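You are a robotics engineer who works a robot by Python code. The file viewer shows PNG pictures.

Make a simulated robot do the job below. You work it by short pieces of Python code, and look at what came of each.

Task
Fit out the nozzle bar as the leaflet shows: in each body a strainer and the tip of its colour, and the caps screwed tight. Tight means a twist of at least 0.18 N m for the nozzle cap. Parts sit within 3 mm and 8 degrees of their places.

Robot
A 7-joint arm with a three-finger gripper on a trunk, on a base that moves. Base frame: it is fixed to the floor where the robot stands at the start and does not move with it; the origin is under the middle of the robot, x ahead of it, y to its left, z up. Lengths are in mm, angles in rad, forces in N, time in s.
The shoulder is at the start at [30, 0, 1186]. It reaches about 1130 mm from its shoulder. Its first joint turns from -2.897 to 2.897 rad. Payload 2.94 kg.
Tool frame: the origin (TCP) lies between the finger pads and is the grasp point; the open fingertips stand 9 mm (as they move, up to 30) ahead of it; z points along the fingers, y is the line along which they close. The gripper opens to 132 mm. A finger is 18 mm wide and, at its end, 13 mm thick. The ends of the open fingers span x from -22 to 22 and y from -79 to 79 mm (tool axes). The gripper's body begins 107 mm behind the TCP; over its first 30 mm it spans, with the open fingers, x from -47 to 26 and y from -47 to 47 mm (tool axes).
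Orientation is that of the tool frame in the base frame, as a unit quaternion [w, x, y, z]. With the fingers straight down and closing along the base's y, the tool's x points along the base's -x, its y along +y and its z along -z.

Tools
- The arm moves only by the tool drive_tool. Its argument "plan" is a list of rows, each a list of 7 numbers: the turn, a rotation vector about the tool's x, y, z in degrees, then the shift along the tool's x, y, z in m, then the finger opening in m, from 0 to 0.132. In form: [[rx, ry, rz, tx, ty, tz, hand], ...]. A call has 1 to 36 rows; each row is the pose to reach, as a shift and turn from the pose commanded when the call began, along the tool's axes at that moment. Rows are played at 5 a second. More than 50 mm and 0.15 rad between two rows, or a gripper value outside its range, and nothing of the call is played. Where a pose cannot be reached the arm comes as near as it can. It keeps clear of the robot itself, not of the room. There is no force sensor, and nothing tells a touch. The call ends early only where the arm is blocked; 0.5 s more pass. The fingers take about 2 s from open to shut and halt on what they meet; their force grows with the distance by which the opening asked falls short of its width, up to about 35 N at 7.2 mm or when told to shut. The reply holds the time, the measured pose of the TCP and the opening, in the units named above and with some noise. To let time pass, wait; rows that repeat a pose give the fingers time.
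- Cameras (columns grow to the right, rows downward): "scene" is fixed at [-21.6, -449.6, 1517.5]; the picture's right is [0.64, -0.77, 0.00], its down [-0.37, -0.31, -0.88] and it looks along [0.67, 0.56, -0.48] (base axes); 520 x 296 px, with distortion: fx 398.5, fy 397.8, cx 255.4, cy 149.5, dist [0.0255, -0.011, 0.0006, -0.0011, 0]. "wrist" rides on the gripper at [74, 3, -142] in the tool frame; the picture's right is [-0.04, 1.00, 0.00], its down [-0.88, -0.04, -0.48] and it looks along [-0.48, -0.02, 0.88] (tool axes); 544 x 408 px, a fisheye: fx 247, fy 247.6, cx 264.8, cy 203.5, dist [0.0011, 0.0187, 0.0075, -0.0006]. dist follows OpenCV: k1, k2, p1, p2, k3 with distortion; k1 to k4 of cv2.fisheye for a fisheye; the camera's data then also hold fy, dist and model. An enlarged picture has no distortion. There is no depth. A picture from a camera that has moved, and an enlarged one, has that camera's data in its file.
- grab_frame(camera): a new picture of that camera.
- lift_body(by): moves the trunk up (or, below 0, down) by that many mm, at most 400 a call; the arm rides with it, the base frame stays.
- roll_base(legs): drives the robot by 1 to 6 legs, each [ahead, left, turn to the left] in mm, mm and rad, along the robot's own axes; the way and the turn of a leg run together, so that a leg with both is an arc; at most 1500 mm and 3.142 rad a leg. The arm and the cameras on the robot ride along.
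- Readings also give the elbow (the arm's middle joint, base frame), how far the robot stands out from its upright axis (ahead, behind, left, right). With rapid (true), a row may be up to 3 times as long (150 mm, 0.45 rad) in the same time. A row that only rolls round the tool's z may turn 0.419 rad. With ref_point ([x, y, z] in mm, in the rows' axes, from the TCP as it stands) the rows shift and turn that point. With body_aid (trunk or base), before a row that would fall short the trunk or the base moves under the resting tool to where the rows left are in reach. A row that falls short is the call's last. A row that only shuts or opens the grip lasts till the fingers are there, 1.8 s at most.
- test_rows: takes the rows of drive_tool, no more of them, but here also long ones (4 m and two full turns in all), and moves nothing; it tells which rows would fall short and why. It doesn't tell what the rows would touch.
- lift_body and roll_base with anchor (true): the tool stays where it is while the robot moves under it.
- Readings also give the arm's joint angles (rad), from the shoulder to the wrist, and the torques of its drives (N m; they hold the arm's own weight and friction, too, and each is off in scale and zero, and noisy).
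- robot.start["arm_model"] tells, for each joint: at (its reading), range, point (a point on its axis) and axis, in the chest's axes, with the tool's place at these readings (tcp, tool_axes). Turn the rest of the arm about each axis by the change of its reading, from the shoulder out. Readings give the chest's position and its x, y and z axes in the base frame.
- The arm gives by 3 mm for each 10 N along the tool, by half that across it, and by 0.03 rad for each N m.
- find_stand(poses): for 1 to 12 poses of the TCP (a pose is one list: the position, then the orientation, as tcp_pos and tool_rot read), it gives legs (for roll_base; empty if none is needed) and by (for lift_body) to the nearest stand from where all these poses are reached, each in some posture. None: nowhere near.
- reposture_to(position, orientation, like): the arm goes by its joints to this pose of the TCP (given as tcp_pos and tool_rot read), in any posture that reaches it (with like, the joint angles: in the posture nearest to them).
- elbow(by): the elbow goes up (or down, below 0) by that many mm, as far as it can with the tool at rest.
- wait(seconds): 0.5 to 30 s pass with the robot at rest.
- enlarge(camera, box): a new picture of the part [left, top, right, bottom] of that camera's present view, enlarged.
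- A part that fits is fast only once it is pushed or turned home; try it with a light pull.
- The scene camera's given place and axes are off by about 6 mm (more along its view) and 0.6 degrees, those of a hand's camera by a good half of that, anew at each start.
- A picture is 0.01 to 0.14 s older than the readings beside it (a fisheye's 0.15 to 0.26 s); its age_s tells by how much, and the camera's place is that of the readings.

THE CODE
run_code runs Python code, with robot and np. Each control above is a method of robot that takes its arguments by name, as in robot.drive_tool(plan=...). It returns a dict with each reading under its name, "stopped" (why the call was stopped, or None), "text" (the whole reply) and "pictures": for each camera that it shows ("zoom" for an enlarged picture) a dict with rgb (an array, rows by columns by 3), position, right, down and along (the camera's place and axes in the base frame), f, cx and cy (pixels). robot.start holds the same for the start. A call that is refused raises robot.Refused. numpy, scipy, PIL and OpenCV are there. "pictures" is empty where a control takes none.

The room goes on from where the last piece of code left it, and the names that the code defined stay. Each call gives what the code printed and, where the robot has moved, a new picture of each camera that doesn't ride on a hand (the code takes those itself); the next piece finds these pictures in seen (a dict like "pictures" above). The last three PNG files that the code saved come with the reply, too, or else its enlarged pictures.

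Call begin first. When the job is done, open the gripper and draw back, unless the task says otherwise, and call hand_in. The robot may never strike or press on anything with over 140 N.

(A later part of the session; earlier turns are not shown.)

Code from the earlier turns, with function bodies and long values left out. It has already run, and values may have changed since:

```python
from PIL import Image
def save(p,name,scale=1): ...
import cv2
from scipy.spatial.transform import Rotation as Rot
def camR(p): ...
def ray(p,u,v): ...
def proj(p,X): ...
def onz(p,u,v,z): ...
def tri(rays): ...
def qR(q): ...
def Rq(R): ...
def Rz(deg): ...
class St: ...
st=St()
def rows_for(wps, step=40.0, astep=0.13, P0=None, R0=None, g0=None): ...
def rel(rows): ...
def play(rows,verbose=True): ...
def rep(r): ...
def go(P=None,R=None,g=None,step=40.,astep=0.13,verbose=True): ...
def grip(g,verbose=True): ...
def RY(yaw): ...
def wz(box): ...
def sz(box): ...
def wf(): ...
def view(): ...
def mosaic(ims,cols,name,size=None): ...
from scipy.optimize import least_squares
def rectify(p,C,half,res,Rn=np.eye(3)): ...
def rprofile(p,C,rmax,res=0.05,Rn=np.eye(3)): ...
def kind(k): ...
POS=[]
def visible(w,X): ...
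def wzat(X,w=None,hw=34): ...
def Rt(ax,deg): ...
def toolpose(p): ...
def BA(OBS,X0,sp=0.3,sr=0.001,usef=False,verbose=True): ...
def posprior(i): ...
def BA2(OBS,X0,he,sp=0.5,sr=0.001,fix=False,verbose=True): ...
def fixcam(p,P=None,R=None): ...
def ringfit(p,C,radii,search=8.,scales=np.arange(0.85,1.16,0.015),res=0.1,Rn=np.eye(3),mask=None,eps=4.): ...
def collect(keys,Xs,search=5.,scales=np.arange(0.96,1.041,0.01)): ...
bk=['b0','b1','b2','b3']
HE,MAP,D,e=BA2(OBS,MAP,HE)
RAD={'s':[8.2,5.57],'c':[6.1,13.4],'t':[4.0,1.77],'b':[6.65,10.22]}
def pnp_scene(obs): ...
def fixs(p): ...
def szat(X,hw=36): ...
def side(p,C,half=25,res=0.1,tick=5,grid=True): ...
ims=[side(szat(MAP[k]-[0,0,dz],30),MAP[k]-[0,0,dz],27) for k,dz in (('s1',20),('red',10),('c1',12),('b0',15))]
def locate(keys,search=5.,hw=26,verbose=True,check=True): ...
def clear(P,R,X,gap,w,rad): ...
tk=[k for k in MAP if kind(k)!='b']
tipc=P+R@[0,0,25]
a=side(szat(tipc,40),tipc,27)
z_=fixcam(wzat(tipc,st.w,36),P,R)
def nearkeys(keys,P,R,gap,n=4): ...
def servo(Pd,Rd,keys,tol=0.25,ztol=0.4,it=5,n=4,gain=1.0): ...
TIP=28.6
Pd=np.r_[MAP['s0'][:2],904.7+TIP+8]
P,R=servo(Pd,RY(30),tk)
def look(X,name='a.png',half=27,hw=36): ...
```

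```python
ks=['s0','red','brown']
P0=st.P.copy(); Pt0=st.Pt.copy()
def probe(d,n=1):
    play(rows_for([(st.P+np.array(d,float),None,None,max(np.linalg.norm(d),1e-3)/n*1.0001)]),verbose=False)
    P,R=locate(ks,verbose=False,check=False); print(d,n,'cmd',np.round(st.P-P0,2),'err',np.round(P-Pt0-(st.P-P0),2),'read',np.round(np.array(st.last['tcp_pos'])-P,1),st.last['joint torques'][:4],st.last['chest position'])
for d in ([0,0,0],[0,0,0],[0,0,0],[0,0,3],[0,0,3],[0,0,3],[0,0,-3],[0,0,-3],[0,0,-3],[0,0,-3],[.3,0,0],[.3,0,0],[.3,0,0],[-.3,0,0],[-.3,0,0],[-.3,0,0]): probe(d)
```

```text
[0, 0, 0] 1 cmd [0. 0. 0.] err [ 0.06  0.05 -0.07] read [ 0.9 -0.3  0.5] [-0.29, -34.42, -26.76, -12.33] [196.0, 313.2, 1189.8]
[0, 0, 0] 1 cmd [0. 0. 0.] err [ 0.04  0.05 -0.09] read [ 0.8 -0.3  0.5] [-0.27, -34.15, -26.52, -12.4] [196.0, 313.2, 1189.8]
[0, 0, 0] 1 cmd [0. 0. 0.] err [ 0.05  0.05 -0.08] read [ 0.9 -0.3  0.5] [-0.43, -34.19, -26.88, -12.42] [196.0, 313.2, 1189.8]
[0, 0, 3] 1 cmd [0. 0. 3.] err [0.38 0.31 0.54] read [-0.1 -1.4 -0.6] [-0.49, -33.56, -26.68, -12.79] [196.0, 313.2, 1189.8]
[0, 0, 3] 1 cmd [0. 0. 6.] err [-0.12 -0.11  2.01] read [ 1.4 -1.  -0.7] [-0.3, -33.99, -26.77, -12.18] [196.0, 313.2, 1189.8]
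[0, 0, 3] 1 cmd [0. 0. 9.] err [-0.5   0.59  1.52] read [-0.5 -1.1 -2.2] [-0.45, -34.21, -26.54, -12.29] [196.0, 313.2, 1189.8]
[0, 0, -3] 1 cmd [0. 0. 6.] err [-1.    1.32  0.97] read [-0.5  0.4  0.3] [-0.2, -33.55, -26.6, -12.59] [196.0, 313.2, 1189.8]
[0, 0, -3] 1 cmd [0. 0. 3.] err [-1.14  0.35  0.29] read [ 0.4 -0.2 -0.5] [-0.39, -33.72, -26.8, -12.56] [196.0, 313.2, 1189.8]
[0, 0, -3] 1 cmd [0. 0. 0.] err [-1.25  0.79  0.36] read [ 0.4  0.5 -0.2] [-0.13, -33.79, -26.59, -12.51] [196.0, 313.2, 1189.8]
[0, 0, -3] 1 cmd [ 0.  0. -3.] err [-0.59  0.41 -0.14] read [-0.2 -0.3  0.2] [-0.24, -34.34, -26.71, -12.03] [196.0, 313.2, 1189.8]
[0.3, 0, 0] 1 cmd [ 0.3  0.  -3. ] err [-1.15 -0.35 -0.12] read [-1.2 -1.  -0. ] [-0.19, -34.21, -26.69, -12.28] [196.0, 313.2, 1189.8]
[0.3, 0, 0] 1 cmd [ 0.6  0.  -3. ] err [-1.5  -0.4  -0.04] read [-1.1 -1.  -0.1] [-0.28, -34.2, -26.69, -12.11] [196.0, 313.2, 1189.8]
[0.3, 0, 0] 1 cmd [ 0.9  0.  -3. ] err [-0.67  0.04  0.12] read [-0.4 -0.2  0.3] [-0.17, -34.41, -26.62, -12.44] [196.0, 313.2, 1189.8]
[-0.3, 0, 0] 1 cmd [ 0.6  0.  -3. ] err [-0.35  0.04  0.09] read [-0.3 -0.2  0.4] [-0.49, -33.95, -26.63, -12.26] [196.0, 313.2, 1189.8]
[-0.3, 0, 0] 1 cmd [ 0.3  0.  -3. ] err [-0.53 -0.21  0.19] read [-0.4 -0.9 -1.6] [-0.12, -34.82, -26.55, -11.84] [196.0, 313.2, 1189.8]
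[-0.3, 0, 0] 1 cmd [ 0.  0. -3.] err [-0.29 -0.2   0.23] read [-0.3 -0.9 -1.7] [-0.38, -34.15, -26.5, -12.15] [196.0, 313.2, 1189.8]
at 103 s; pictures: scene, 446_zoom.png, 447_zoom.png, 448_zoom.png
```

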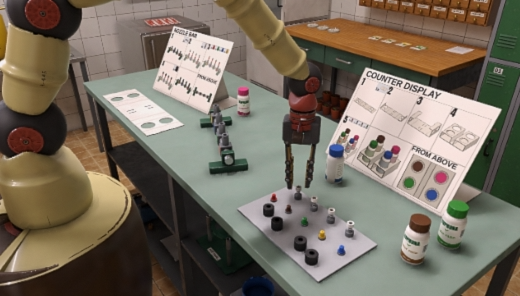

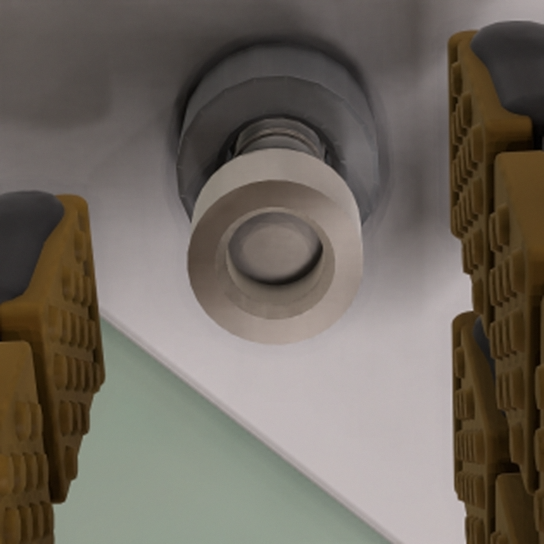

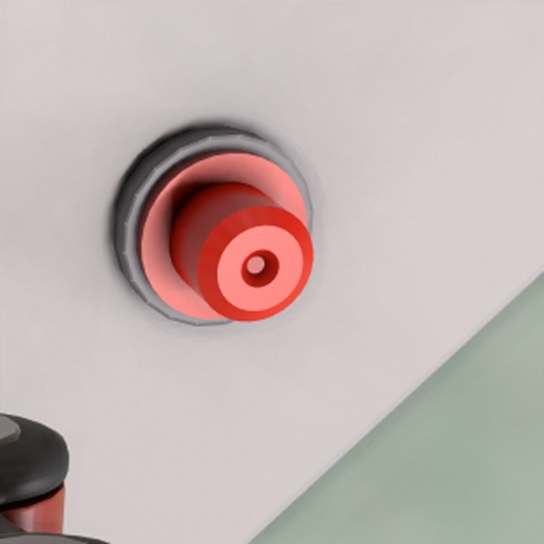

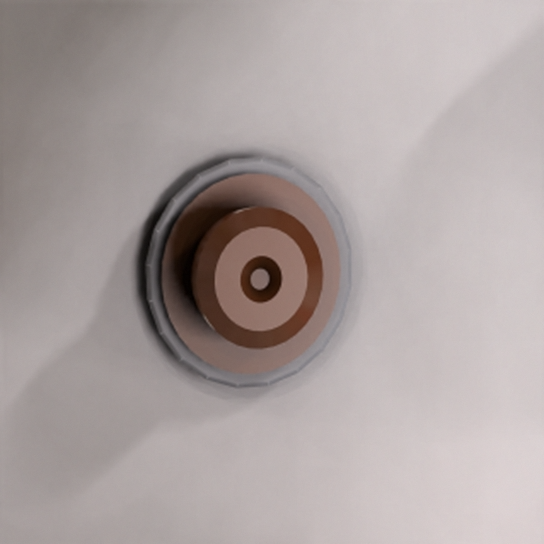

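```python
def servo(Pd,Rd,keys,tol=0.4,ztol=0.5,it=8,n=4,off=np.zeros(3),verbose=True):
    """bring tool point 'off' to Pd"""
    Pd=np.array(Pd,float); bs=[]
    for i in range(it):
        ks=nearkeys(keys,Pd-Rd@off,Rd,st.last['finger_gap'],n)
        P,R=locate(ks,verbose=False,check=False); e=P+R@off-Pd; er=Rot.from_matrix(Rd@R.T).as_rotvec()
        if verbose: print(' servo',i,'err',np.round(e,2),'rot',np.round(-np.degrees(er),2),ks)
        bs.append(P+R@off-(st.P+st.R@off)); wts=0.6**np.arange(len(bs))[::-1]; st.bias=np.average(bs,0,wts)*0.8+0.2*bs[-1]
        if np.linalg.norm(e[:2])<tol and abs(e[2])<ztol and np.linalg.norm(er[:2])<0.006: break
        if i==it-1: print(' servo not converged'); break
        R1=Rot.from_rotvec(er*0.7*(np.linalg.norm(er)>0.004)).as_matrix()@st.R
        go(Pd-st.bias-R1@off,R1,verbose=False)
    return P,R
Pd=np.r_[MAP['s0'][:2],896.9+TIP]
go(st.P+(Pd-st.Pt),step=6)
P,R=servo(Pd,RY(30),tk)
look(MAP['s0'],'a.png')
grip(19); 
grip(12); P,R=locate(['red','brown','s1']); look(MAP['s0'],'b.png')
```

```text
tcp [735.6, 39.9, 924.9] err [-1.3  1.9  0.1] rot err [0.05 0.25 0.13] gap 31.9 q [0.48, 0.37, 0.6, 1.5, -0.0, 0.67, -1.01] tau [-0.47, -35.76, -26.74, -11.86, 0.08, 0.02, -0.02]
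 servo 0 err [-0.49  1.36 -0.26] rot [-0.01  0.08 -0.04] ['s0', 's1', 'brown', 'red']
 servo 1 err [-0.02 -0.32 -0.29] rot [ 0.05  0.06 -0.01] ['s0', 's1', 'brown', 'red']
tcp [736.5, 38.0, 926.8] err [-0.9  1.4  1.7] rot err [0.08 0.14 0.13] gap 18.7 q [0.48, 0.37, 0.59, 1.5, 0.0, 0.68, -1.02] tau [-0.44, -34.71, -26.65, -11.88, 0.11, 0.1, 0.0]
tcp [736.3, 38.0, 927.1] err [-1.1  1.4  2. ] rot err [-0.06  0.22  0.02] gap 14.7 q [0.48, 0.37, 0.59, 1.5, 0.0, 0.68, -1.02] tau [-0.46, -34.04, -26.69, -12.41, 0.01, 0.14, 0.0]
loc [735.33  37.2  925.73] vs cmd [-2.07  0.6   0.63] vs read [-0.42 -0.34 -0.59] rot [ 0.1   0.29 -0.02] [('red', 0.03, 51), ('brown', 0.03, 52), ('s1', 0.07, 25)]
at 109 s; pictures: scene, a.png, b.png
```

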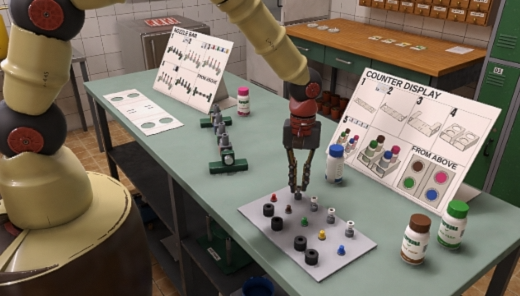

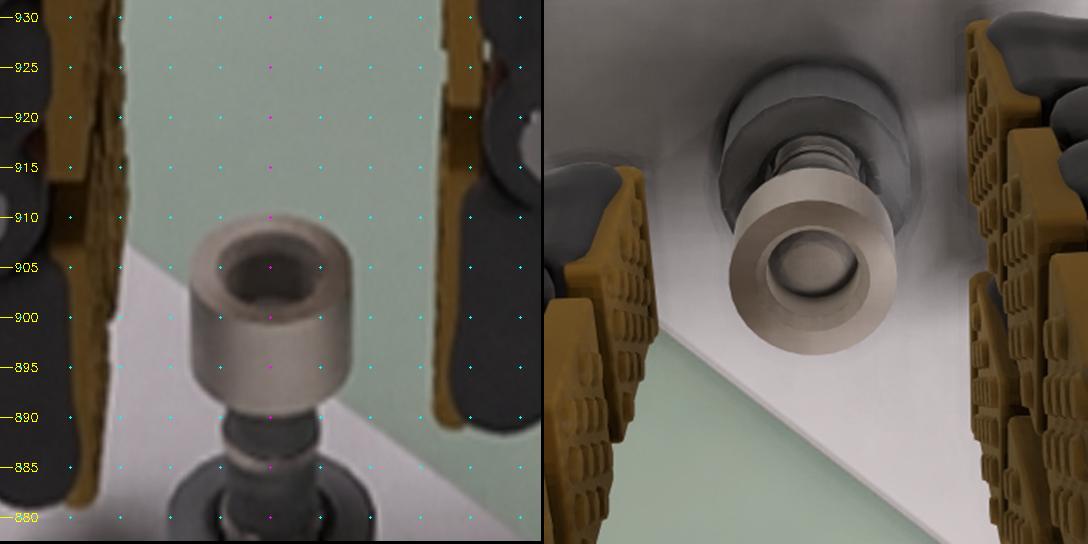

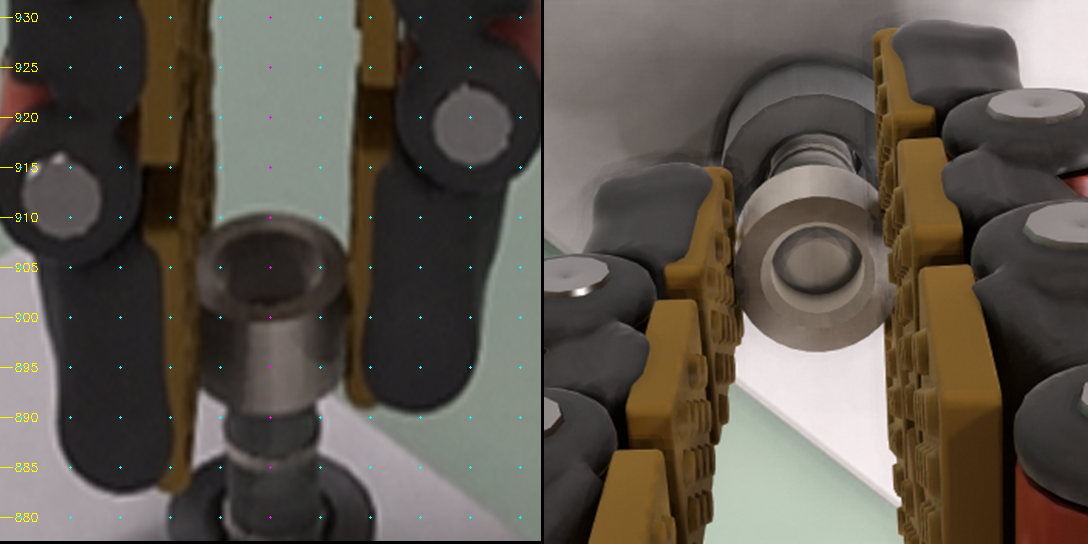

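```python
go(st.P+[0,0,18],step=4); go(st.P+[0,0,22],step=10)
P,R=locate(['red','brown','s1','c0'])
def held(k,zoff,search=2.5,hw=26,mask=None,radii=None):
    C=st.Pt+st.Rt@[0,0,zoff]; z_=fixcam(wzat(C,st.w,hw),st.Pt,st.Rt)
    o=ringfit(z_,C,radii or RAD[k],search=search,scales=np.arange(0.97,1.031,0.005),res=0.07,mask=mask); o['tool']=st.Rt.T@(o['X']-st.Pt); return o
o=held('s',925.73-904.7); print(o['tool'],o['sc'],o['score'])
C=P+R@[0,0,38]
a=side(szat(C,36),C,27); mosaic([a,o['vis']],2,'a.png')
```

```text
tcp [734.6, 35.3, 945.8] err [-2.8 -1.3  2.7] rot err [-0.06  0.22  0.02] gap 14.7 q [0.49, 0.34, 0.58, 1.51, 0.0, 0.71, -1.02] tau [-0.03, -33.58, -26.83, -13.02, 0.16, 0.15, -0.03]
tcp [734.3, 37.5, 966.4] err [-3.1  0.9  1.3] rot err [-0.06  0.22  0.02] gap 14.7 q [0.48, 0.32, 0.56, 1.52, 0.0, 0.75, -1.02] tau [-0.03, -33.0, -27.1, -13.33, 0.15, 0.13, -0.02]
loc [734.5   36.9  967.09] vs cmd [-2.89  0.3   1.98] vs read [-0.19  0.07  0.28] rot [ 0.02  0.21 -0.02] [('red', 0.06, 54), ('brown', 0.06, 50), ('s1', 0.04, 26), ('c0', 0.1, 46)]
[-0.0719  0.7142 21.0313] 1.0 22.18513387873523
at 111 s; pictures: scene, a.png
```

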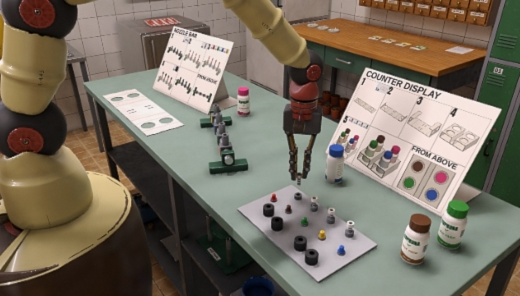

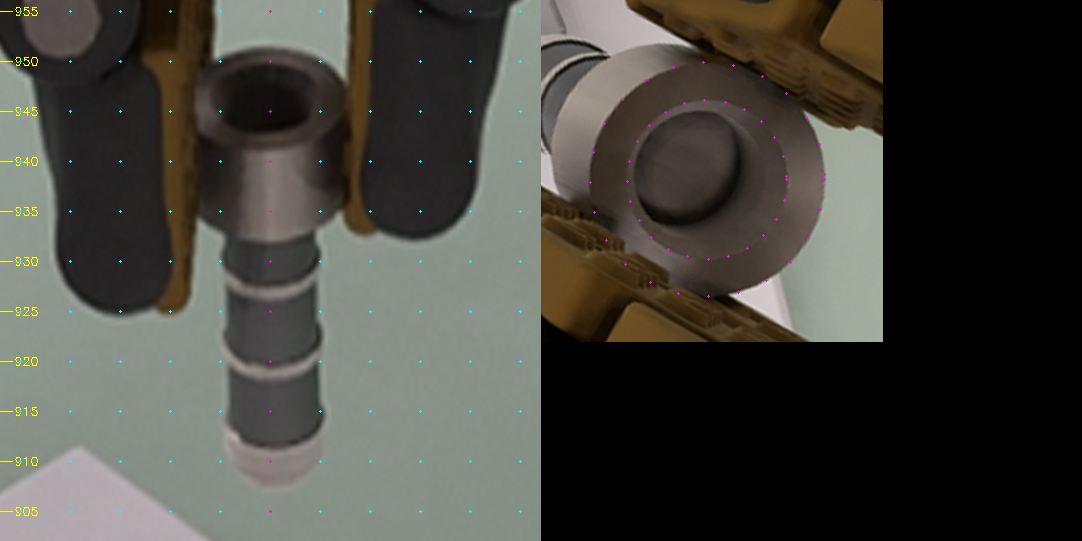

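```python
go([735,37,1070],RY(30)); go(np.r_[MAP['b0'][:2],1070],RY(45))
off=np.array([0,0.1,58.])
go(MAP['b0']+[0,0,58+12]-st.bias,RY(45),step=20)
P,R=servo(MAP['b0']+[0,0,12],RY(45),bk,off=off,tol=0.6,ztol=1)
o=held('s',21.03); print(o['tool'],o['sc'],o['score'])
z_=look(MAP['b0']+[0,0,20],'a.png',half=27,hw=30)
z_=fixcam(wzat(P+R@[0,0,45],st.w,26),P,R)
def overlay(p,circs,P,R,scale=2,col=(255,0,255)):
    im=cv2.resize(np.asarray(p['rgb']).astype('uint8'),None,fx=scale,fy=scale,interpolation=cv2.INTER_CUBIC)
    t=np.linspace(0,2*np.pi,36,endpoint=False)
    for (x,y,z,r_) in circs:
        X=P+np.c_[x+r_*np.cos(t),y+r_*np.sin(t),np.full_like(t,z)]@R.T
        for u,v in proj(p,X): cv2.circle(im,(int(round((u+.5)*scale-.5)),int(round((v+.5)*scale-.5))),1,col,-1)
    return im
Image.fromarray(overlay(z_,[(0,.7,21.03,8.2),(0,.6,30.03,8.2),(0,.4,44.3,4.9),(0,.2,52.3,4.9)],P,R)).save('b.png')
```

```text
tcp [732.3, 35.5, 1071.6] err [-2.7 -1.5  1.6] rot err [-0.03  0.11  0.02] gap 14.7 q [0.49, 0.21, 0.48, 1.52, 0.0, 0.94, -1.02] tau [0.15, -31.41, -27.23, -14.65, 0.1, 0.17, -0.06]
tcp [758.3, 333.2, 1070.7] err [-0.6  2.3  0.7] rot err [-0.21 -0.09 -0.33] gap 14.7 q [-0.04, 0.1, 0.51, 1.64, -0.0, 0.88, -0.74] tau [-0.23, -27.94, -25.79, -14.18, 0.22, 0.15, -0.03]
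tcp [761.5, 328.7, 1031.2] err [ 0.3 -1.4  0.7] rot err [-0.15  0.06  0.28] gap 14.7 q [-0.04, 0.14, 0.55, 1.64, -0.0, 0.81, -0.76] tau [-0.31, -28.81, -25.63, -13.96, 0.21, 0.04, -0.06]
 servo 0 err [ 2.19 -1.91 -0.25] rot [-0.11  0.08  0.23] []
 servo 1 err [-0.61  0.7   0.15] rot [-0.15  0.11  0.25] []
 servo 2 err [-0.04  1.32 -1.36] rot [ 0.06 -0.21 -0.33] []
 servo 3 err [ 0.7  -0.58  0.3 ] rot [ 0.06 -0.23 -0.32] []
 servo 4 err [-1.9  -0.15  0.8 ] rot [-0.29  0.16  0.13] []
 servo 5 err [-1.9  -0.84  1.42] rot [0.39 0.23 0.2 ] []
 servo 6 err [-0.93 -0.46  0.05] rot [-0.14 -0.07 -0.3 ] []
 servo 7 err [-0.15 -0.83 -1.09] rot [-0.11 -0.    0.16] []
 servo not converged
[-0.0658  0.7085 21.0289] 1.0 20.27100240530132
at 124 s; pictures: scene, a.png, b.png
```

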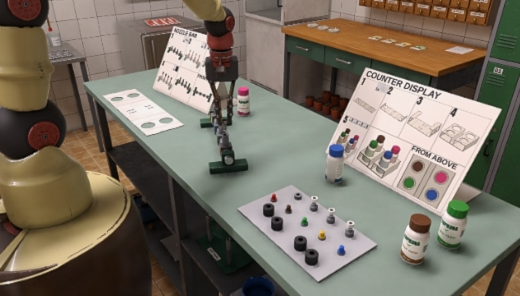

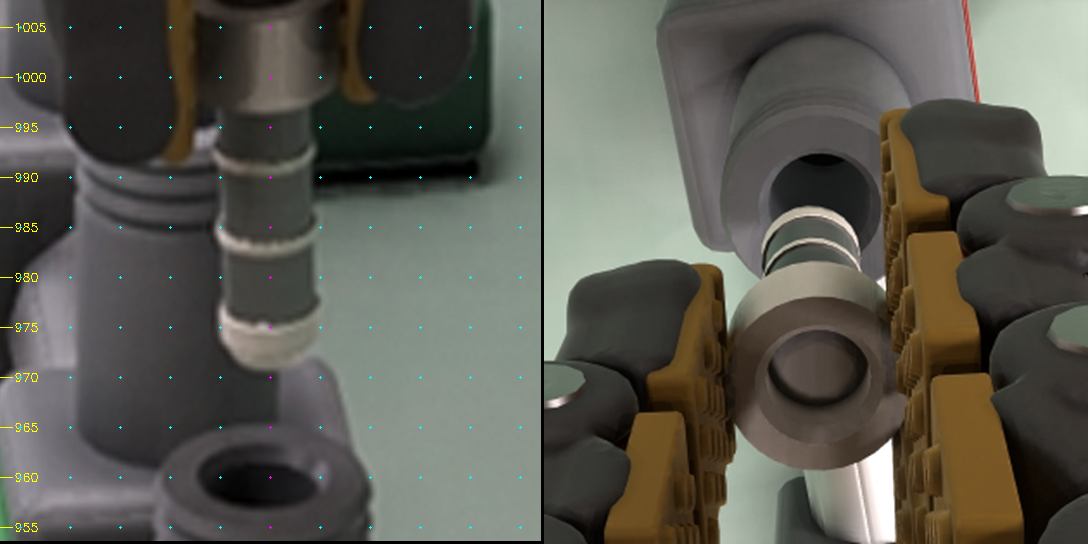

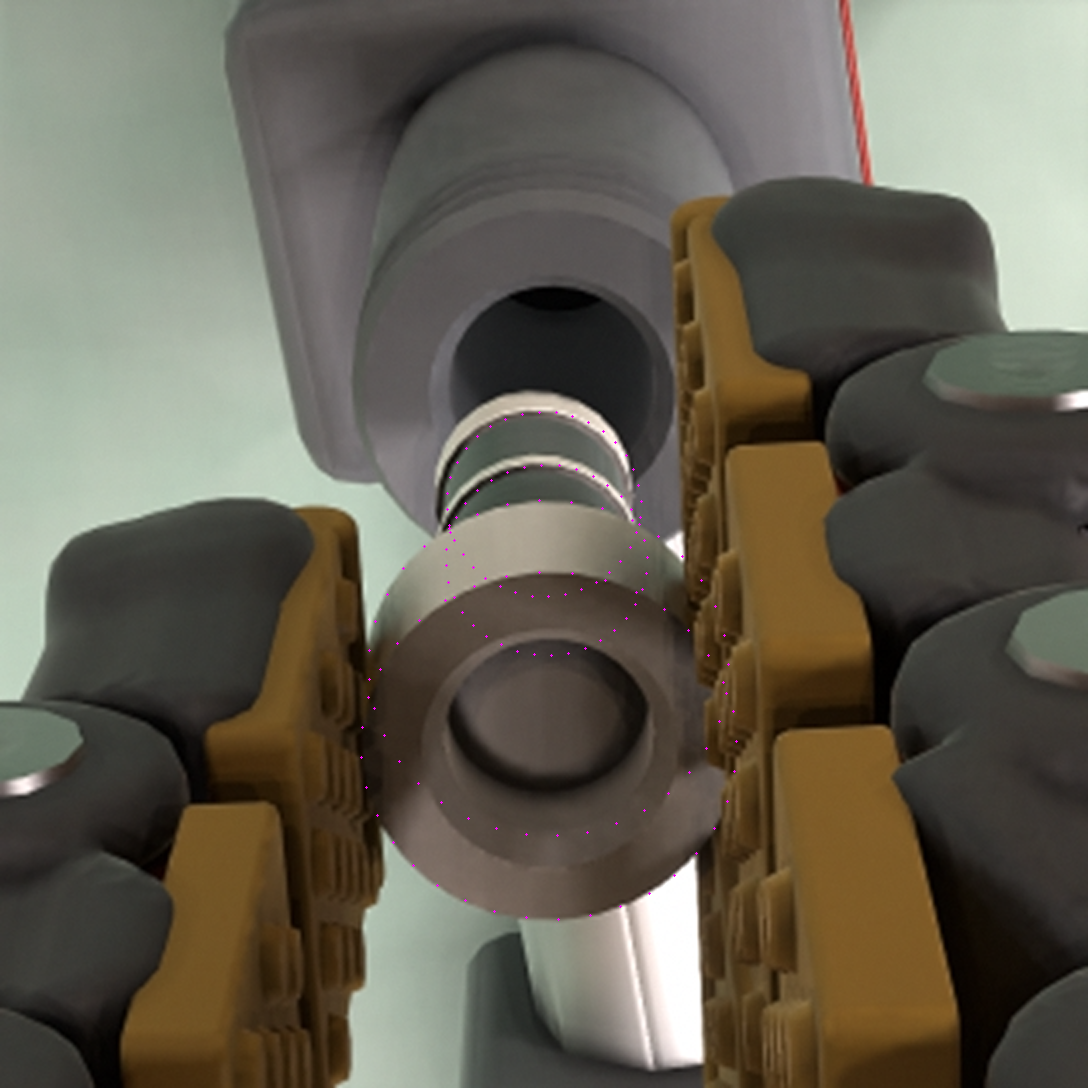

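```python
YB=-38
go(st.P+[0,0,8],step=10); go(st.P,RY(YB),verbose=False)
P,R=servo(MAP['b0']+[0,0,12],RY(YB),bk,off=off,tol=0.6,ztol=1,it=4)
o=held('s',21.03); print(o['tool'],o['sc'],o['score'])
z_=look(MAP['b0']+[0,0,15],'a.png',half=27,hw=30); save(st.w,'c.png',2)
s_=szat(MAP['b0']+[0,0,15],30)
im=overlay(s_,[(0,.4,44.3,4.9),(0,.2,52.3,4.9),(0,.1,58,3.9)],P,R)
t=np.linspace(0,2*np.pi,36,endpoint=False)
for r_ in RAD['b']:
    for u,v in proj(s_,MAP['b0']+np.c_[r_*np.cos(t),r_*np.sin(t),0*t]): cv2.circle(im,(int(round(u*2+.5)),int(round(v*2+.5))),1,(0,255,255),-1)
Image.fromarray(im).save('b.png')
```

```text
tcp [758.3, 330.5, 1037.4] err [-3.  -1.2 -0.8] rot err [-0.28  0.11  0.08] gap 14.7 q [-0.04, 0.13, 0.55, 1.64, -0.0, 0.82, -0.75] tau [-0.52, -29.14, -25.49, -13.39, 0.1, 0.01, 0.0]
 servo 0 err [-0.67 -1.26  7.5 ] rot [-0.38  0.19  0.1 ] ['b1', 'b2', 'b3']
 servo 1 err [-0.38  0.79  0.56] rot [-0.08 -0.19  0.17] ['b1', 'b2', 'b3']
 servo 2 err [0.27 0.37 0.07] rot [ 0.05  0.21 -0.17] ['b1', 'b2', 'b3']
[-0.0182  0.7929 21.0286] 1.0 19.76670960230737
at 130 s; pictures: scene, a.png, c.png, b.png
```

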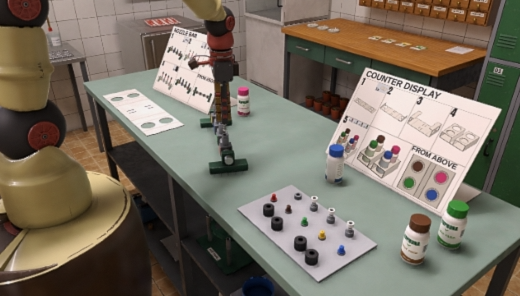

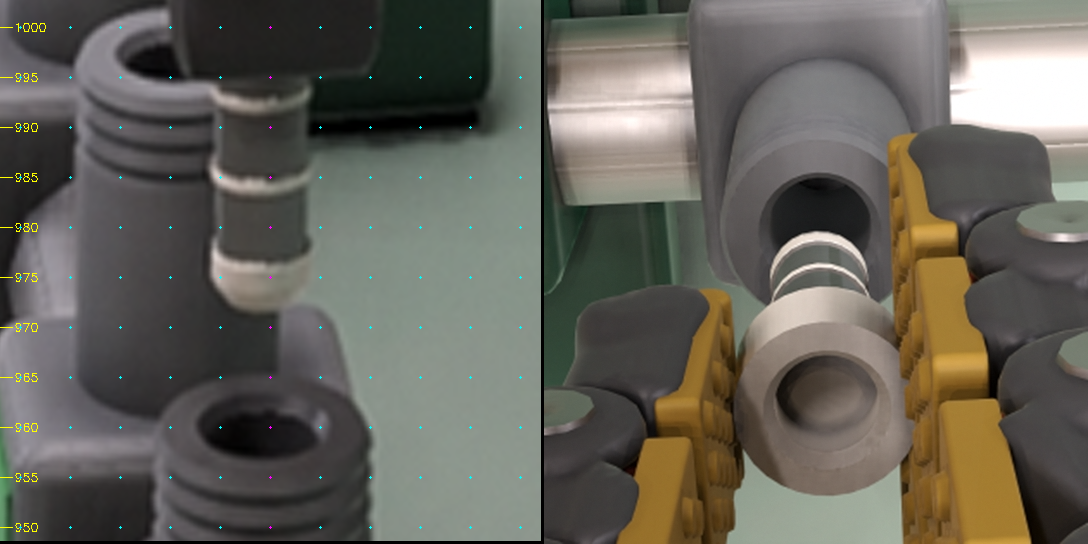

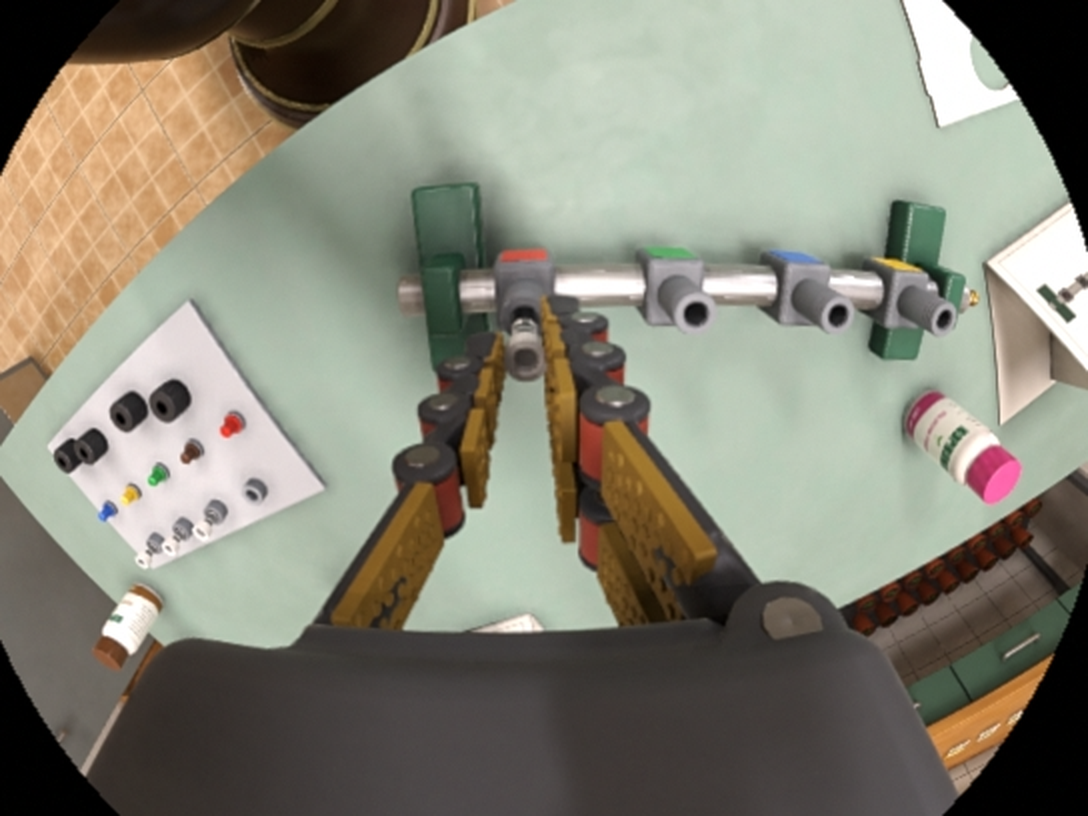

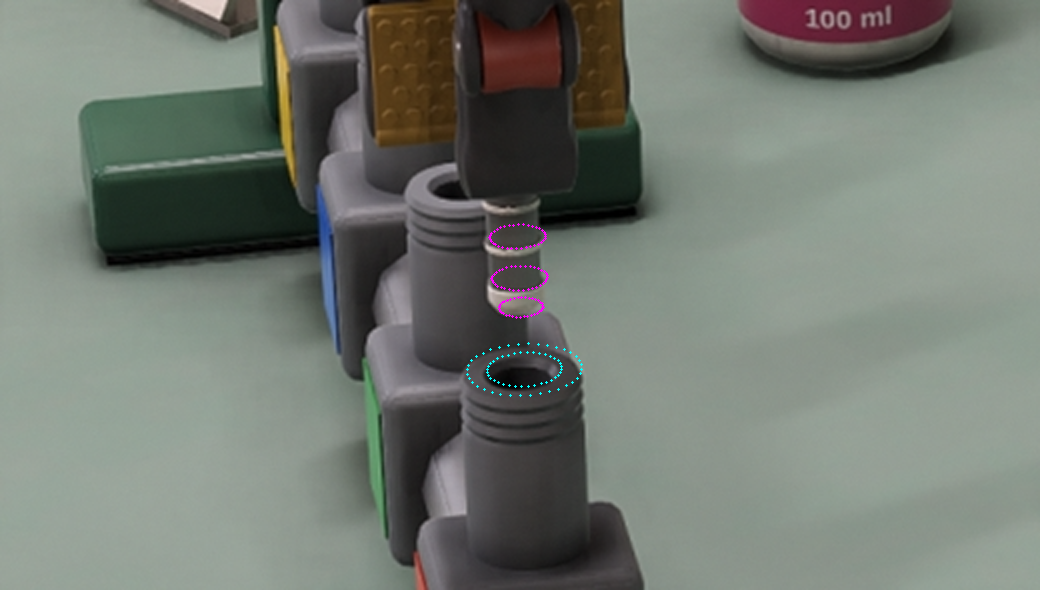

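```python
P,R=servo(MAP['b0']+[0,0,2],RY(YB),bk,off=off,tol=0.5,ztol=1,it=6)
go(st.P+[0,0,-8],step=4)
P,R=locate(['b1','b2','b3']); print('tip',P+R@off-MAP['b0'])
o=held('s',21.03); print(o['tool'],o['sc'],o['score'])
z_=look(MAP['b0']+[0,0,10],'a.png',half=27,hw=30)
```

```text
servo 0 err [0.41 0.3  9.97] rot [ 0.04  0.22 -0.18] ['b1', 'b2', 'b3']
 servo 1 err [-0.83 -0.68 -0.37] rot [ 0.05  0.15 -0.17] ['b1', 'b2', 'b3']
 servo 2 err [0.11 0.02 0.27] rot [ 0.04  0.09 -0.14] ['b1', 'b2', 'b3']
tcp [758.6, 333.1, 1014.5] err [-3.6  0.8  1.9] rot err [-0.05  0.18  0.14] gap 14.7 q [-0.04, 0.15, 0.57, 1.65, 0.01, 0.77, 0.68] tau [-0.48, -28.74, -24.84, -12.49, 0.35, 0.19, 0.03]
loc [ 758.76  331.91 1014.41] vs cmd [-3.42 -0.36  1.81] vs read [-0.68 -0.49  0.08] rot [-0.06  0.11  0.27] [('b1', 0.04, 28), ('b2', 0.04, 32), ('b3', 0.03, 28)]
tip [ 0.1019  1.3174 -4.3241]
[-0.0031  0.7932 21.0335] 1.0 18.675851981335953
at 134 s; pictures: scene, a.png
```

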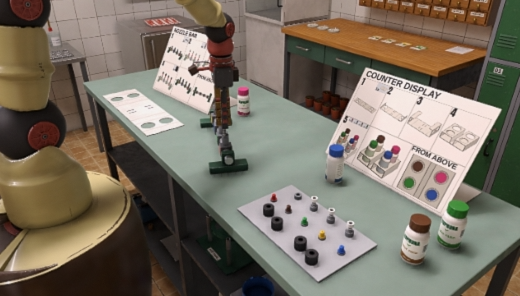

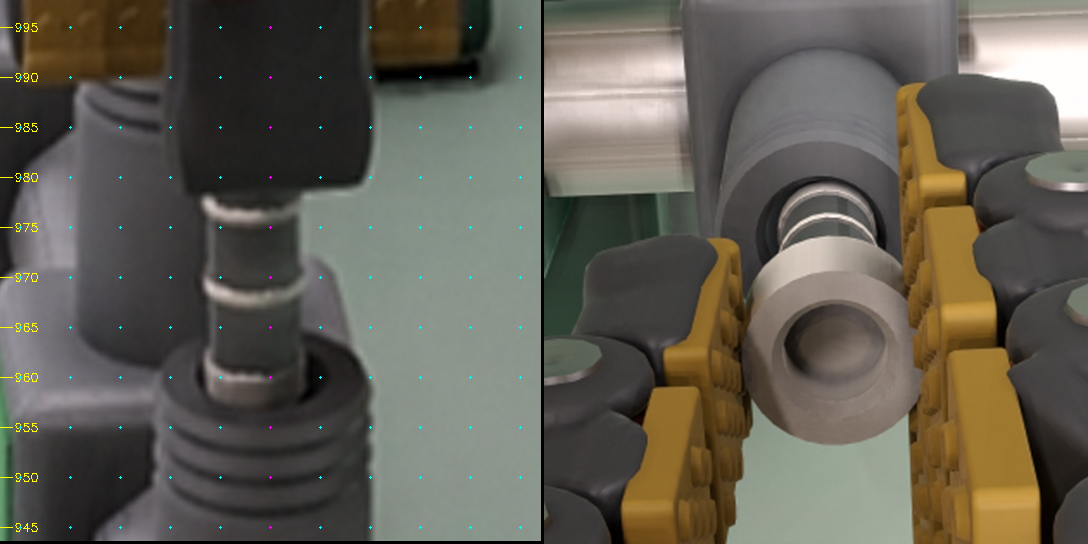

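```python
offh=np.array([0,0.6,30.03])
go(st.P+[-0.1,-1.0,-8],step=4,verbose=False)
P,R=locate(['b1','b2','b3']); print('tip',P+R@off-MAP['b0'],'head',P+R@offh-MAP['b0'])
o=held('s',21.03); print(o['tool'],o['sc'],o['score'])
e=P+R@offh-MAP['b0']
go(st.P+[-e[0]*.6,-e[1]*.6,-(e[2]-3)],step=4,verbose=False)
P,R=locate(['b1','b2','b3']); print('tip',P+R@off-MAP['b0'],'head',P+R@offh-MAP['b0'])
o=held('s',21.03); print(o['tool'],o['sc'],o['score'])
z_=look(MAP['b0']+[0,0,5],'a.png',half=27,hw=30)
```

```text
loc [ 759.96  330.74 1005.54] vs cmd [-2.11 -0.52  0.94] vs read [ 0.72  0.48 -0.14] rot [0.04 0.39 0.24] [('b1', 0.07, 29), ('b2', 0.05, 31), ('b3', 0.02, 28)]
tip [  1.0278   0.2555 -13.19  ] head [ 1.3973  0.502  14.7809]
[-0.0078  0.8157 21.0323] 1.0 18.877139518633033
loc [759.44 330.9  992.4 ] vs cmd [-1.8  -0.06 -0.41] vs read [ 0.1  -0.84 -0.69] rot [-0.07  0.23  0.28] [('b1', 0.03, 29), ('b2', 0.04, 33)]
tip [  0.6674   0.3069 -26.3299] head [0.9588 0.6073 1.6415]
[-0.0201  0.8137 21.0324] 1.0 18.293375835569826
at 138 s; pictures: scene, a.png
```

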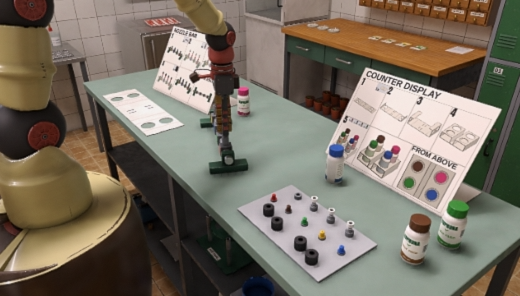

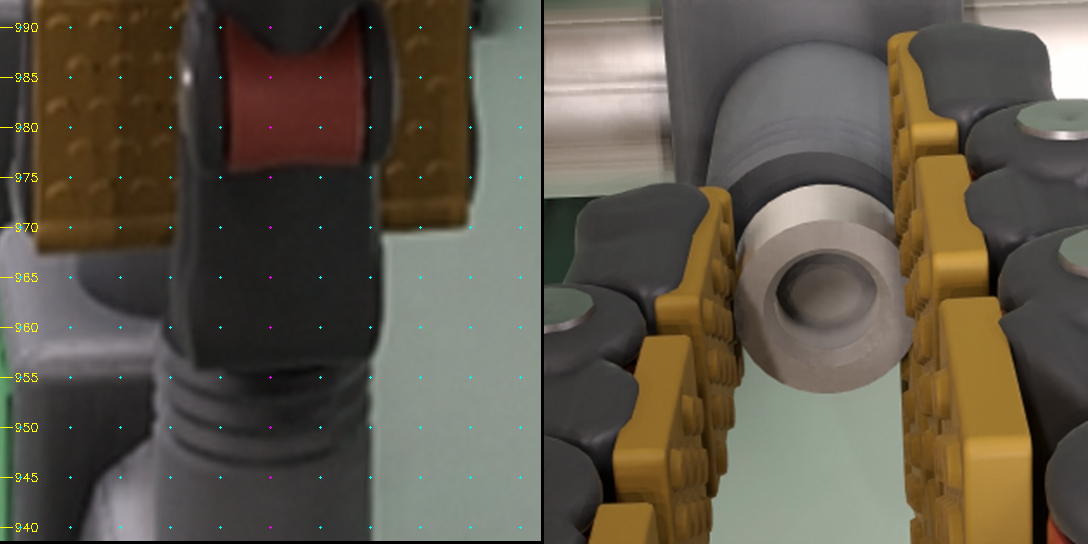

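```python
go(st.P+[-0.7,-0.4,-2.6],step=2,verbose=False)
P,R=locate(['b1','b2','b3']); print('head',P+R@offh-MAP['b0'])
o=held('s',21.03); print(o['tool'],o['sc'],o['score'])
grip(30)
go(st.P+[0,0,25],step=8)
P,R=locate(['b1','b2','b3'])
def triang(C,radii,search=2.5):
    z_=fixcam(wzat(C,st.w,26),st.Pt,st.Rt); o=ringfit(z_,C,radii,search=search,scales=np.arange(0.97,1.031,0.005),res=0.07)
    s_=szat(C,25); o2=ringfit(s_,C,radii,search=search+1,scales=[1.0],res=0.12)
    d1=o['X']-o['pos']; d2=o2['X']-o2['pos']
    X,e=tri([(o['pos'],d1/np.linalg.norm(d1)),(o2['pos'],d2/np.linalg.norm(d2))])
    print('  wrist',np.round(o['X']-C,2),round(o['sc'],3),int(o['score']),'scene',np.round(o2['X']-C,2),int(o2['score']),'tri',np.round(X-C,2),np.round(e[0],2))
    return o,o2,X
triang(MAP['b0']+[0,0,9],RAD['s'])
z_=look(MAP['b0']+[0,0,5],'a.png',half=27,hw=30)
```

```text
loc [759.53 330.88 990.85] vs cmd [-1.01  0.31  0.63] vs read [-0.12 -0.55  0.53] rot [-0.06  0.28  0.27] [('b1', 0.04, 29), ('b2', 0.03, 34)]
head [1.0192 0.5879 0.0881]
[-0.0205  0.8093 21.0321] 1.0 18.199027536773592
tcp [759.4, 331.1, 989.8] err [-1.1  0.5 -0.4] rot err [-0.12  0.33  0.14] gap 30.7 q [-0.04, 0.18, 0.59, 1.64, 0.01, 0.73, 0.68] tau [-0.37, -29.45, -25.96, -13.0, 0.14, 0.06, 0.0]
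tcp [758.2, 329.3, 1015.7] err [-2.3 -1.3  0.5] rot err [-0.05  0.18  0.14] gap 30.7 q [-0.04, 0.15, 0.56, 1.65, 0.01, 0.77, 0.68] tau [-0.14, -28.02, -25.38, -13.17, 0.25, 0.07, -0.05]
loc [ 758.84  329.84 1015.73] vs cmd [-1.7  -0.72  0.51] vs read [-0.49  0.23 -0.1 ] rot [-0.15  0.21  0.28] [('b1', 0.02, 29), ('b2', 0.04, 31), ('b3', 0.02, 28)]
  wrist [-0.23 -0.57  0.  ] 0.995 22 scene [-1.84 -1.46  0.  ] 19 tri [-0.38 -0.5  -0.68] 0.39
at 142 s; pictures: scene, a.png
```

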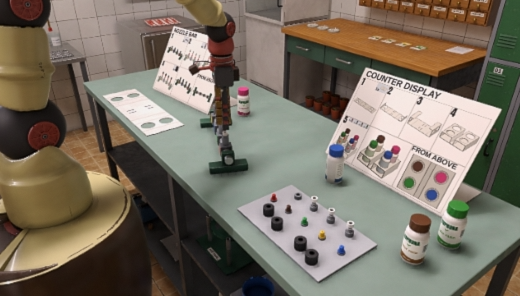

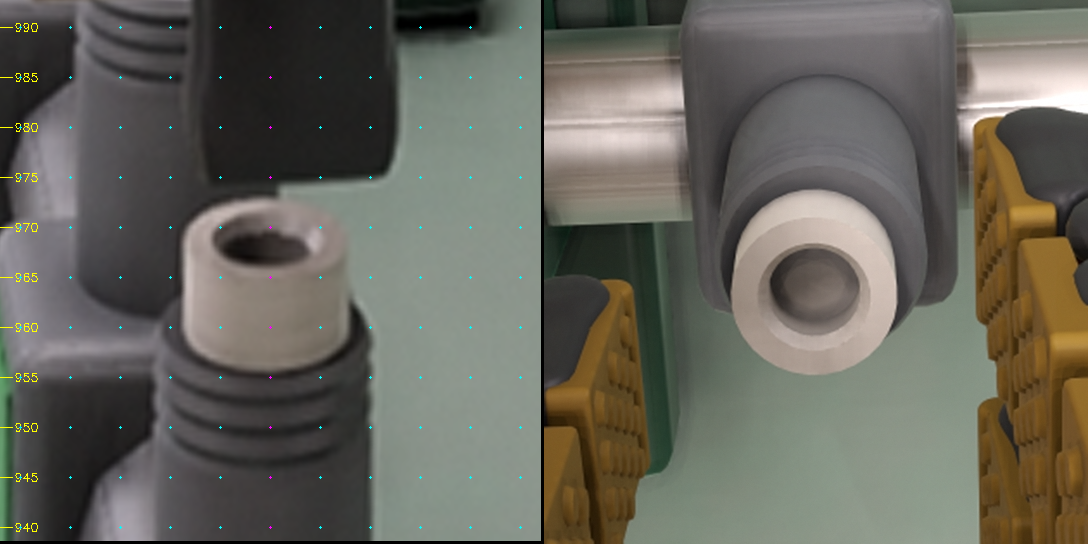

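```python
KIND={k:kind(k) for k in MAP}
def kind(k): return KIND[k]
def remap(name,C,kd,search=2.5):
    z_=fixcam(wzat(C,st.w,26),st.Pt,st.Rt); o=ringfit(z_,C,RAD[kd],search=search,scales=np.arange(0.98,1.021,0.005),res=0.07)
    MAP[name]=o['X']; KIND[name]=kd; print('  mapped',name,np.round(o['X']-C,2),round(o['sc'],3),int(o['score'])); return o
remap('n0',MAP['b0']+[0,0,8.8],'s')
tray=[k for k in tk if k!='s0']; bar=['n0','b1','b2','b3']
ZS=1075
def travel(P1,R1,g=None):
    P1=np.array(P1,float)
    play(rows_for([(np.r_[st.P[:2],max(ZS,st.P[2])],None,None,20),(np.r_[P1[:2],ZS],R1,g,35),(P1+[0,0,12],R1,None,25),(P1,R1,None,12)]),verbose=False)
def pick_strainer(k):
    Pd=np.r_[MAP[k][:2],MAP[k][2]-7.8+TIP]
    travel(Pd+[0,0,14]-st.bias,RY(30),32)
    servo(Pd+[0,0,14],RY(30),tray,tol=1.5,ztol=2,it=3,n=3)
    go(Pd-st.bias,step=6,verbose=False)
    servo(Pd,RY(30),tray,tol=0.5,ztol=0.5,n=3)
    tray.remove(k)
    grip(19,False); grip(12)
    P,R=locate(nearkeys(tray,st.Pt,st.Rt,15,3),check=False); zoff=P[2]-MAP[k][2]
    go(st.P+[0,0,18],step=4,verbose=False); go(st.P+[0,0,22],step=10,verbose=False)
    P,R=locate(nearkeys(tray,st.P,st.R,15,3),check=False)
    o=held('s',zoff); print('held',o['tool'],o['sc'],o['score'],'gap',st.last['finger_gap'])
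    C=P+R@[0,0,38]; a=side(szat(C,36),C,27); mosaic([a,o['vis']],2,'a.png')
    return o['tool']
h=pick_strainer('s1')
```

```text
mapped n0 [-0.17 -0.62  0.  ] 0.995 21
 servo 0 err [ 1.82 -0.02  0.6 ] rot [-0.08 -0.09 -0.15] ['s1', 's2', 'green']
 servo 1 err [ 0.93  1.33 -0.34] rot [-0.09 -0.1  -0.11] ['s1', 's2', 'green']
 servo 2 err [-0.82  0.55 -0.2 ] rot [-0.05 -0.12 -0.12] ['s1', 's2', 'green']
 servo 0 err [-1.17 -1.08  0.2 ] rot [-0.1  -0.11 -0.15] ['s1', 's2', 'green']
 servo 1 err [ 0.21  0.62 -0.7 ] rot [-0.07 -0.1  -0.15] ['s1', 's2', 'green']
 servo 2 err [0.64 0.5  0.43] rot [-0.1  -0.07 -0.11] ['s1', 's2', 'green']
 servo 3 err [0.61 0.51 0.38] rot [-0.1  -0.08 -0.11] ['s1', 's2', 'green']
 servo 4 err [0.6  0.5  0.37] rot [-0.1  -0.07 -0.11] ['s1', 's2', 'green']
 servo 5 err [ 0.01 -0.73 -0.42] rot [-0.05 -0.04 -0.15] ['s1', 's2', 'green']
 servo 6 err [ 0.06 -0.72 -0.43] rot [-0.05 -0.04 -0.16] ['s1', 's2', 'green']
 servo 7 err [-0.43  0.11  0.13] rot [-0.06 -0.12 -0.13] ['s1', 's2', 'green']
tcp [720.5, -21.8, 926.8] err [-1.3 -0.3  1.8] rot err [-0.06  0.22 -0.09] gap 14.9 q [0.58, 0.41, 0.58, 1.45, 0.0, 0.7, -1.12] tau [-0.17, -35.7, -27.35, -12.6, 0.14, 0.12, -0.05]
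loc [720.29 -22.32 926.08] vs cmd [-1.5  -0.79  1.08] vs read [ 0.52 -0.3  -0.43] rot [ 0.01  0.14 -0.14] [('s2', 0.06, 25), ('green', 0.06, 44), ('brown', 0.01, 53)]
loc [719.81 -21.68 964.98] vs cmd [-1.98 -0.15 -0.02] vs read [0.32 0.42 0.47] rot [ 0.07  0.05 -0.13] [('s2', 0.06, 25), ('brown', 0.02, 56), ('green', 0.05, 43)]
held [-0.1033  0.759  21.3974] 1.0 20.618816261577443 gap 14.9
at 163 s; pictures: scene, a.png
```

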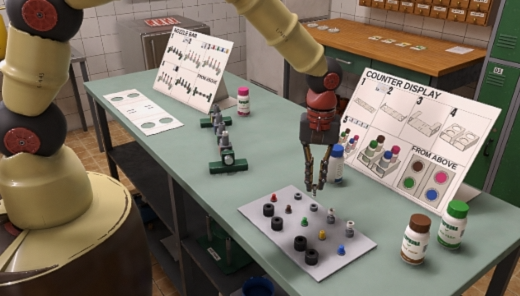

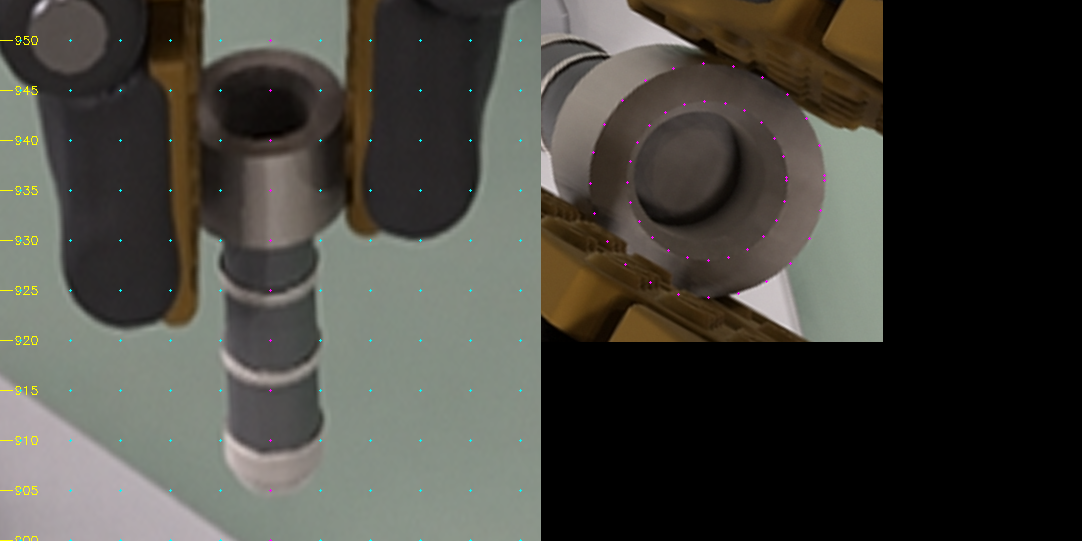

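```python
def over_body(b,h):
    off=np.array([h[0],h[1]-0.5,h[2]+37.]); B=MAP[b]
    travel(B+[0,0,off[2]+12]-st.bias,RY(YB))
    servo(B+[0,0,12],RY(YB),bar,off=off,tol=1.2,ztol=1.5,it=3,n=3)
    go(B+[0,0,2.5]-st.bias-st.R@off,step=5,verbose=False)
    P,R=servo(B+[0,0,2.5],RY(YB),bar,off=off,tol=0.5,ztol=1,it=8,n=3)
    o=held('s',h[2]); print('held',o['tool'],o['sc'],o['score'])
    look(B+[0,0,10],'a.png',half=27,hw=30)
def insert_strainer(b,h):
    off=np.array([h[0],h[1]-0.5,h[2]+37.]); offh=np.array([h[0],h[1]-0.1,h[2]+8.9]); B=MAP[b]; i=b[1]
    bar.remove(b)
    def chk():
        P,R=locate(nearkeys(bar,st.P,st.R,15,3),check=False,verbose=False); o=held('s',h[2]); e=P+R@offh-B
        print('  head',np.round(e,2),'slip',np.round(o['tool']-h,2),round(o['sc'],3))
        assert np.linalg.norm(o['tool']-h)<0.6,'slipped'
        return e
    go(st.P+[0,0,-8],step=4,verbose=False); e=chk()
    go(st.P+[-e[0]*.6,-e[1]*.6,-10],step=5,verbose=False); e=chk()
    go(st.P+[-e[0]*.6,-e[1]*.6,-(e[2]-2)],step=4,verbose=False); e=chk()
    go(st.P+[-e[0]*.6,-e[1]*.6,-(e[2]+0.9)],step=2,verbose=False); e=chk()
    grip(30,False); go(st.P+[0,0,25],step=8,verbose=False)
    locate(nearkeys(bar,st.P,st.R,30,3),check=False)
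    triang(B+[0,0,8.8],RAD['s']); remap('n'+i,B+[0,0,8.8],'s'); bar.append('n'+i)
    look(B+[0,0,5],'b.png',half=27,hw=30)
over_body('b1',h)
```

```text
servo 0 err [ 1.7  -0.79 -0.31] rot [-0.31  0.18  0.  ] ['n0', 'b2', 'b3']
 servo 1 err [-0.28 -0.03 -0.28] rot [-0.1  -0.3   0.03] ['n0', 'b2', 'b3']
 servo 0 err [-0.65  0.02 -0.24] rot [-0.06 -0.25  0.03] ['n0', 'b2', 'b3']
 servo 1 err [0.11 0.01 0.03] rot [0.28 0.21 0.01] ['n0', 'b2', 'b3']
 servo 2 err [0.3  0.58 0.19] rot [-0.14 -0.08  0.04] ['n0', 'b2', 'b3']
 servo 3 err [0.21 0.7  0.23] rot [-0.14 -0.08  0.03] ['n0', 'b2', 'b3']
 servo 4 err [-0.52  0.12 -0.31] rot [-0.13 -0.12  0.03] ['n0', 'b2', 'b3']
 servo 5 err [ 0.57 -0.2  -0.04] rot [-0.15 -0.05  0.01] ['n0', 'b2', 'b3']
 servo 6 err [-0.38  0.3   0.18] rot [-0.22 -0.13  0.02] ['n0', 'b2', 'b3']
held [-0.0856  0.8107 21.3964] 1.0 21.195049300389407
at 177 s; pictures: scene, a.png
```

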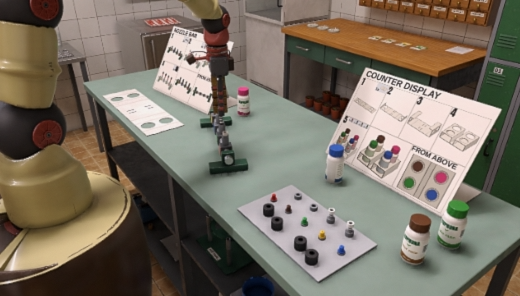

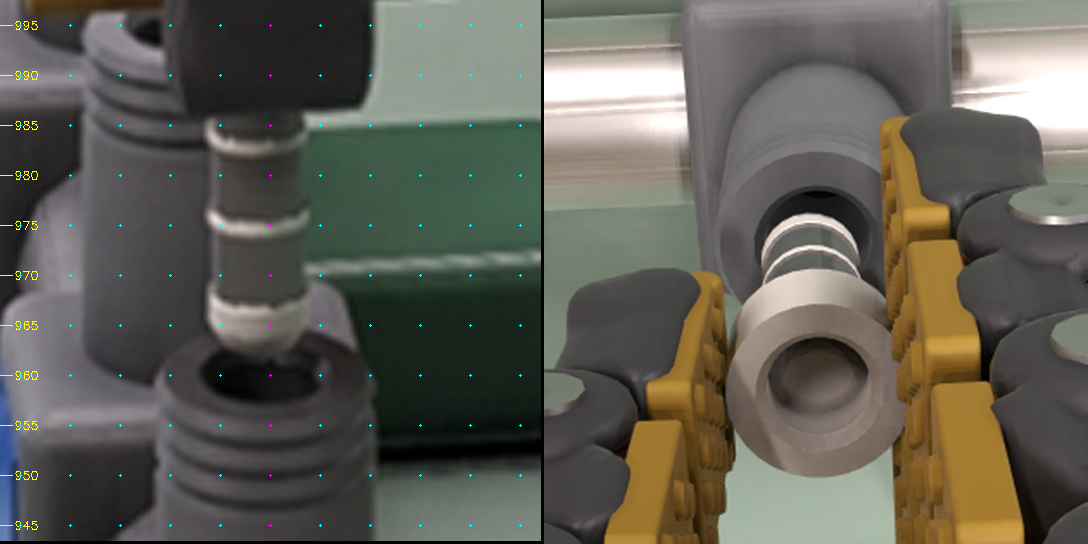

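```python
go(st.P+[0.4,-0.4,0],verbose=False)
insert_strainer('b1',h)
```

```text
head [-0.06  1.14 23.91] slip [ 0.02  0.05 -0.  ] 1.0
  head [ 0.25 -0.04 12.82] slip [ 0.07  0.02 -0.  ] 1.0
  head [-0.53  0.07  3.09] slip [ 0.13 -0.02 -0.  ] 1.005
  head [ 0.28 -0.01 -0.59] slip [ 0.12 -0.06 -0.  ] 1.0
loc [ 807.77  393.84 1013.86] vs cmd [-1.38  0.16  0.12] vs read [-0.08 -0.54  0.55] rot [-0.29  0.11  0.06] [('b2', 0.0, 29), ('n0', 0.01, 31), ('b3', 0.01, 33)]
  wrist [0.47 0.6  0.  ] 1.0 22 scene [-0.01  0.7   0.  ] 22 tri [ 0.29  0.73 -0.02] 0.21
  mapped n1 [0.46 0.6  0.  ] 0.995 22
at 185 s; pictures: scene, b.png
```

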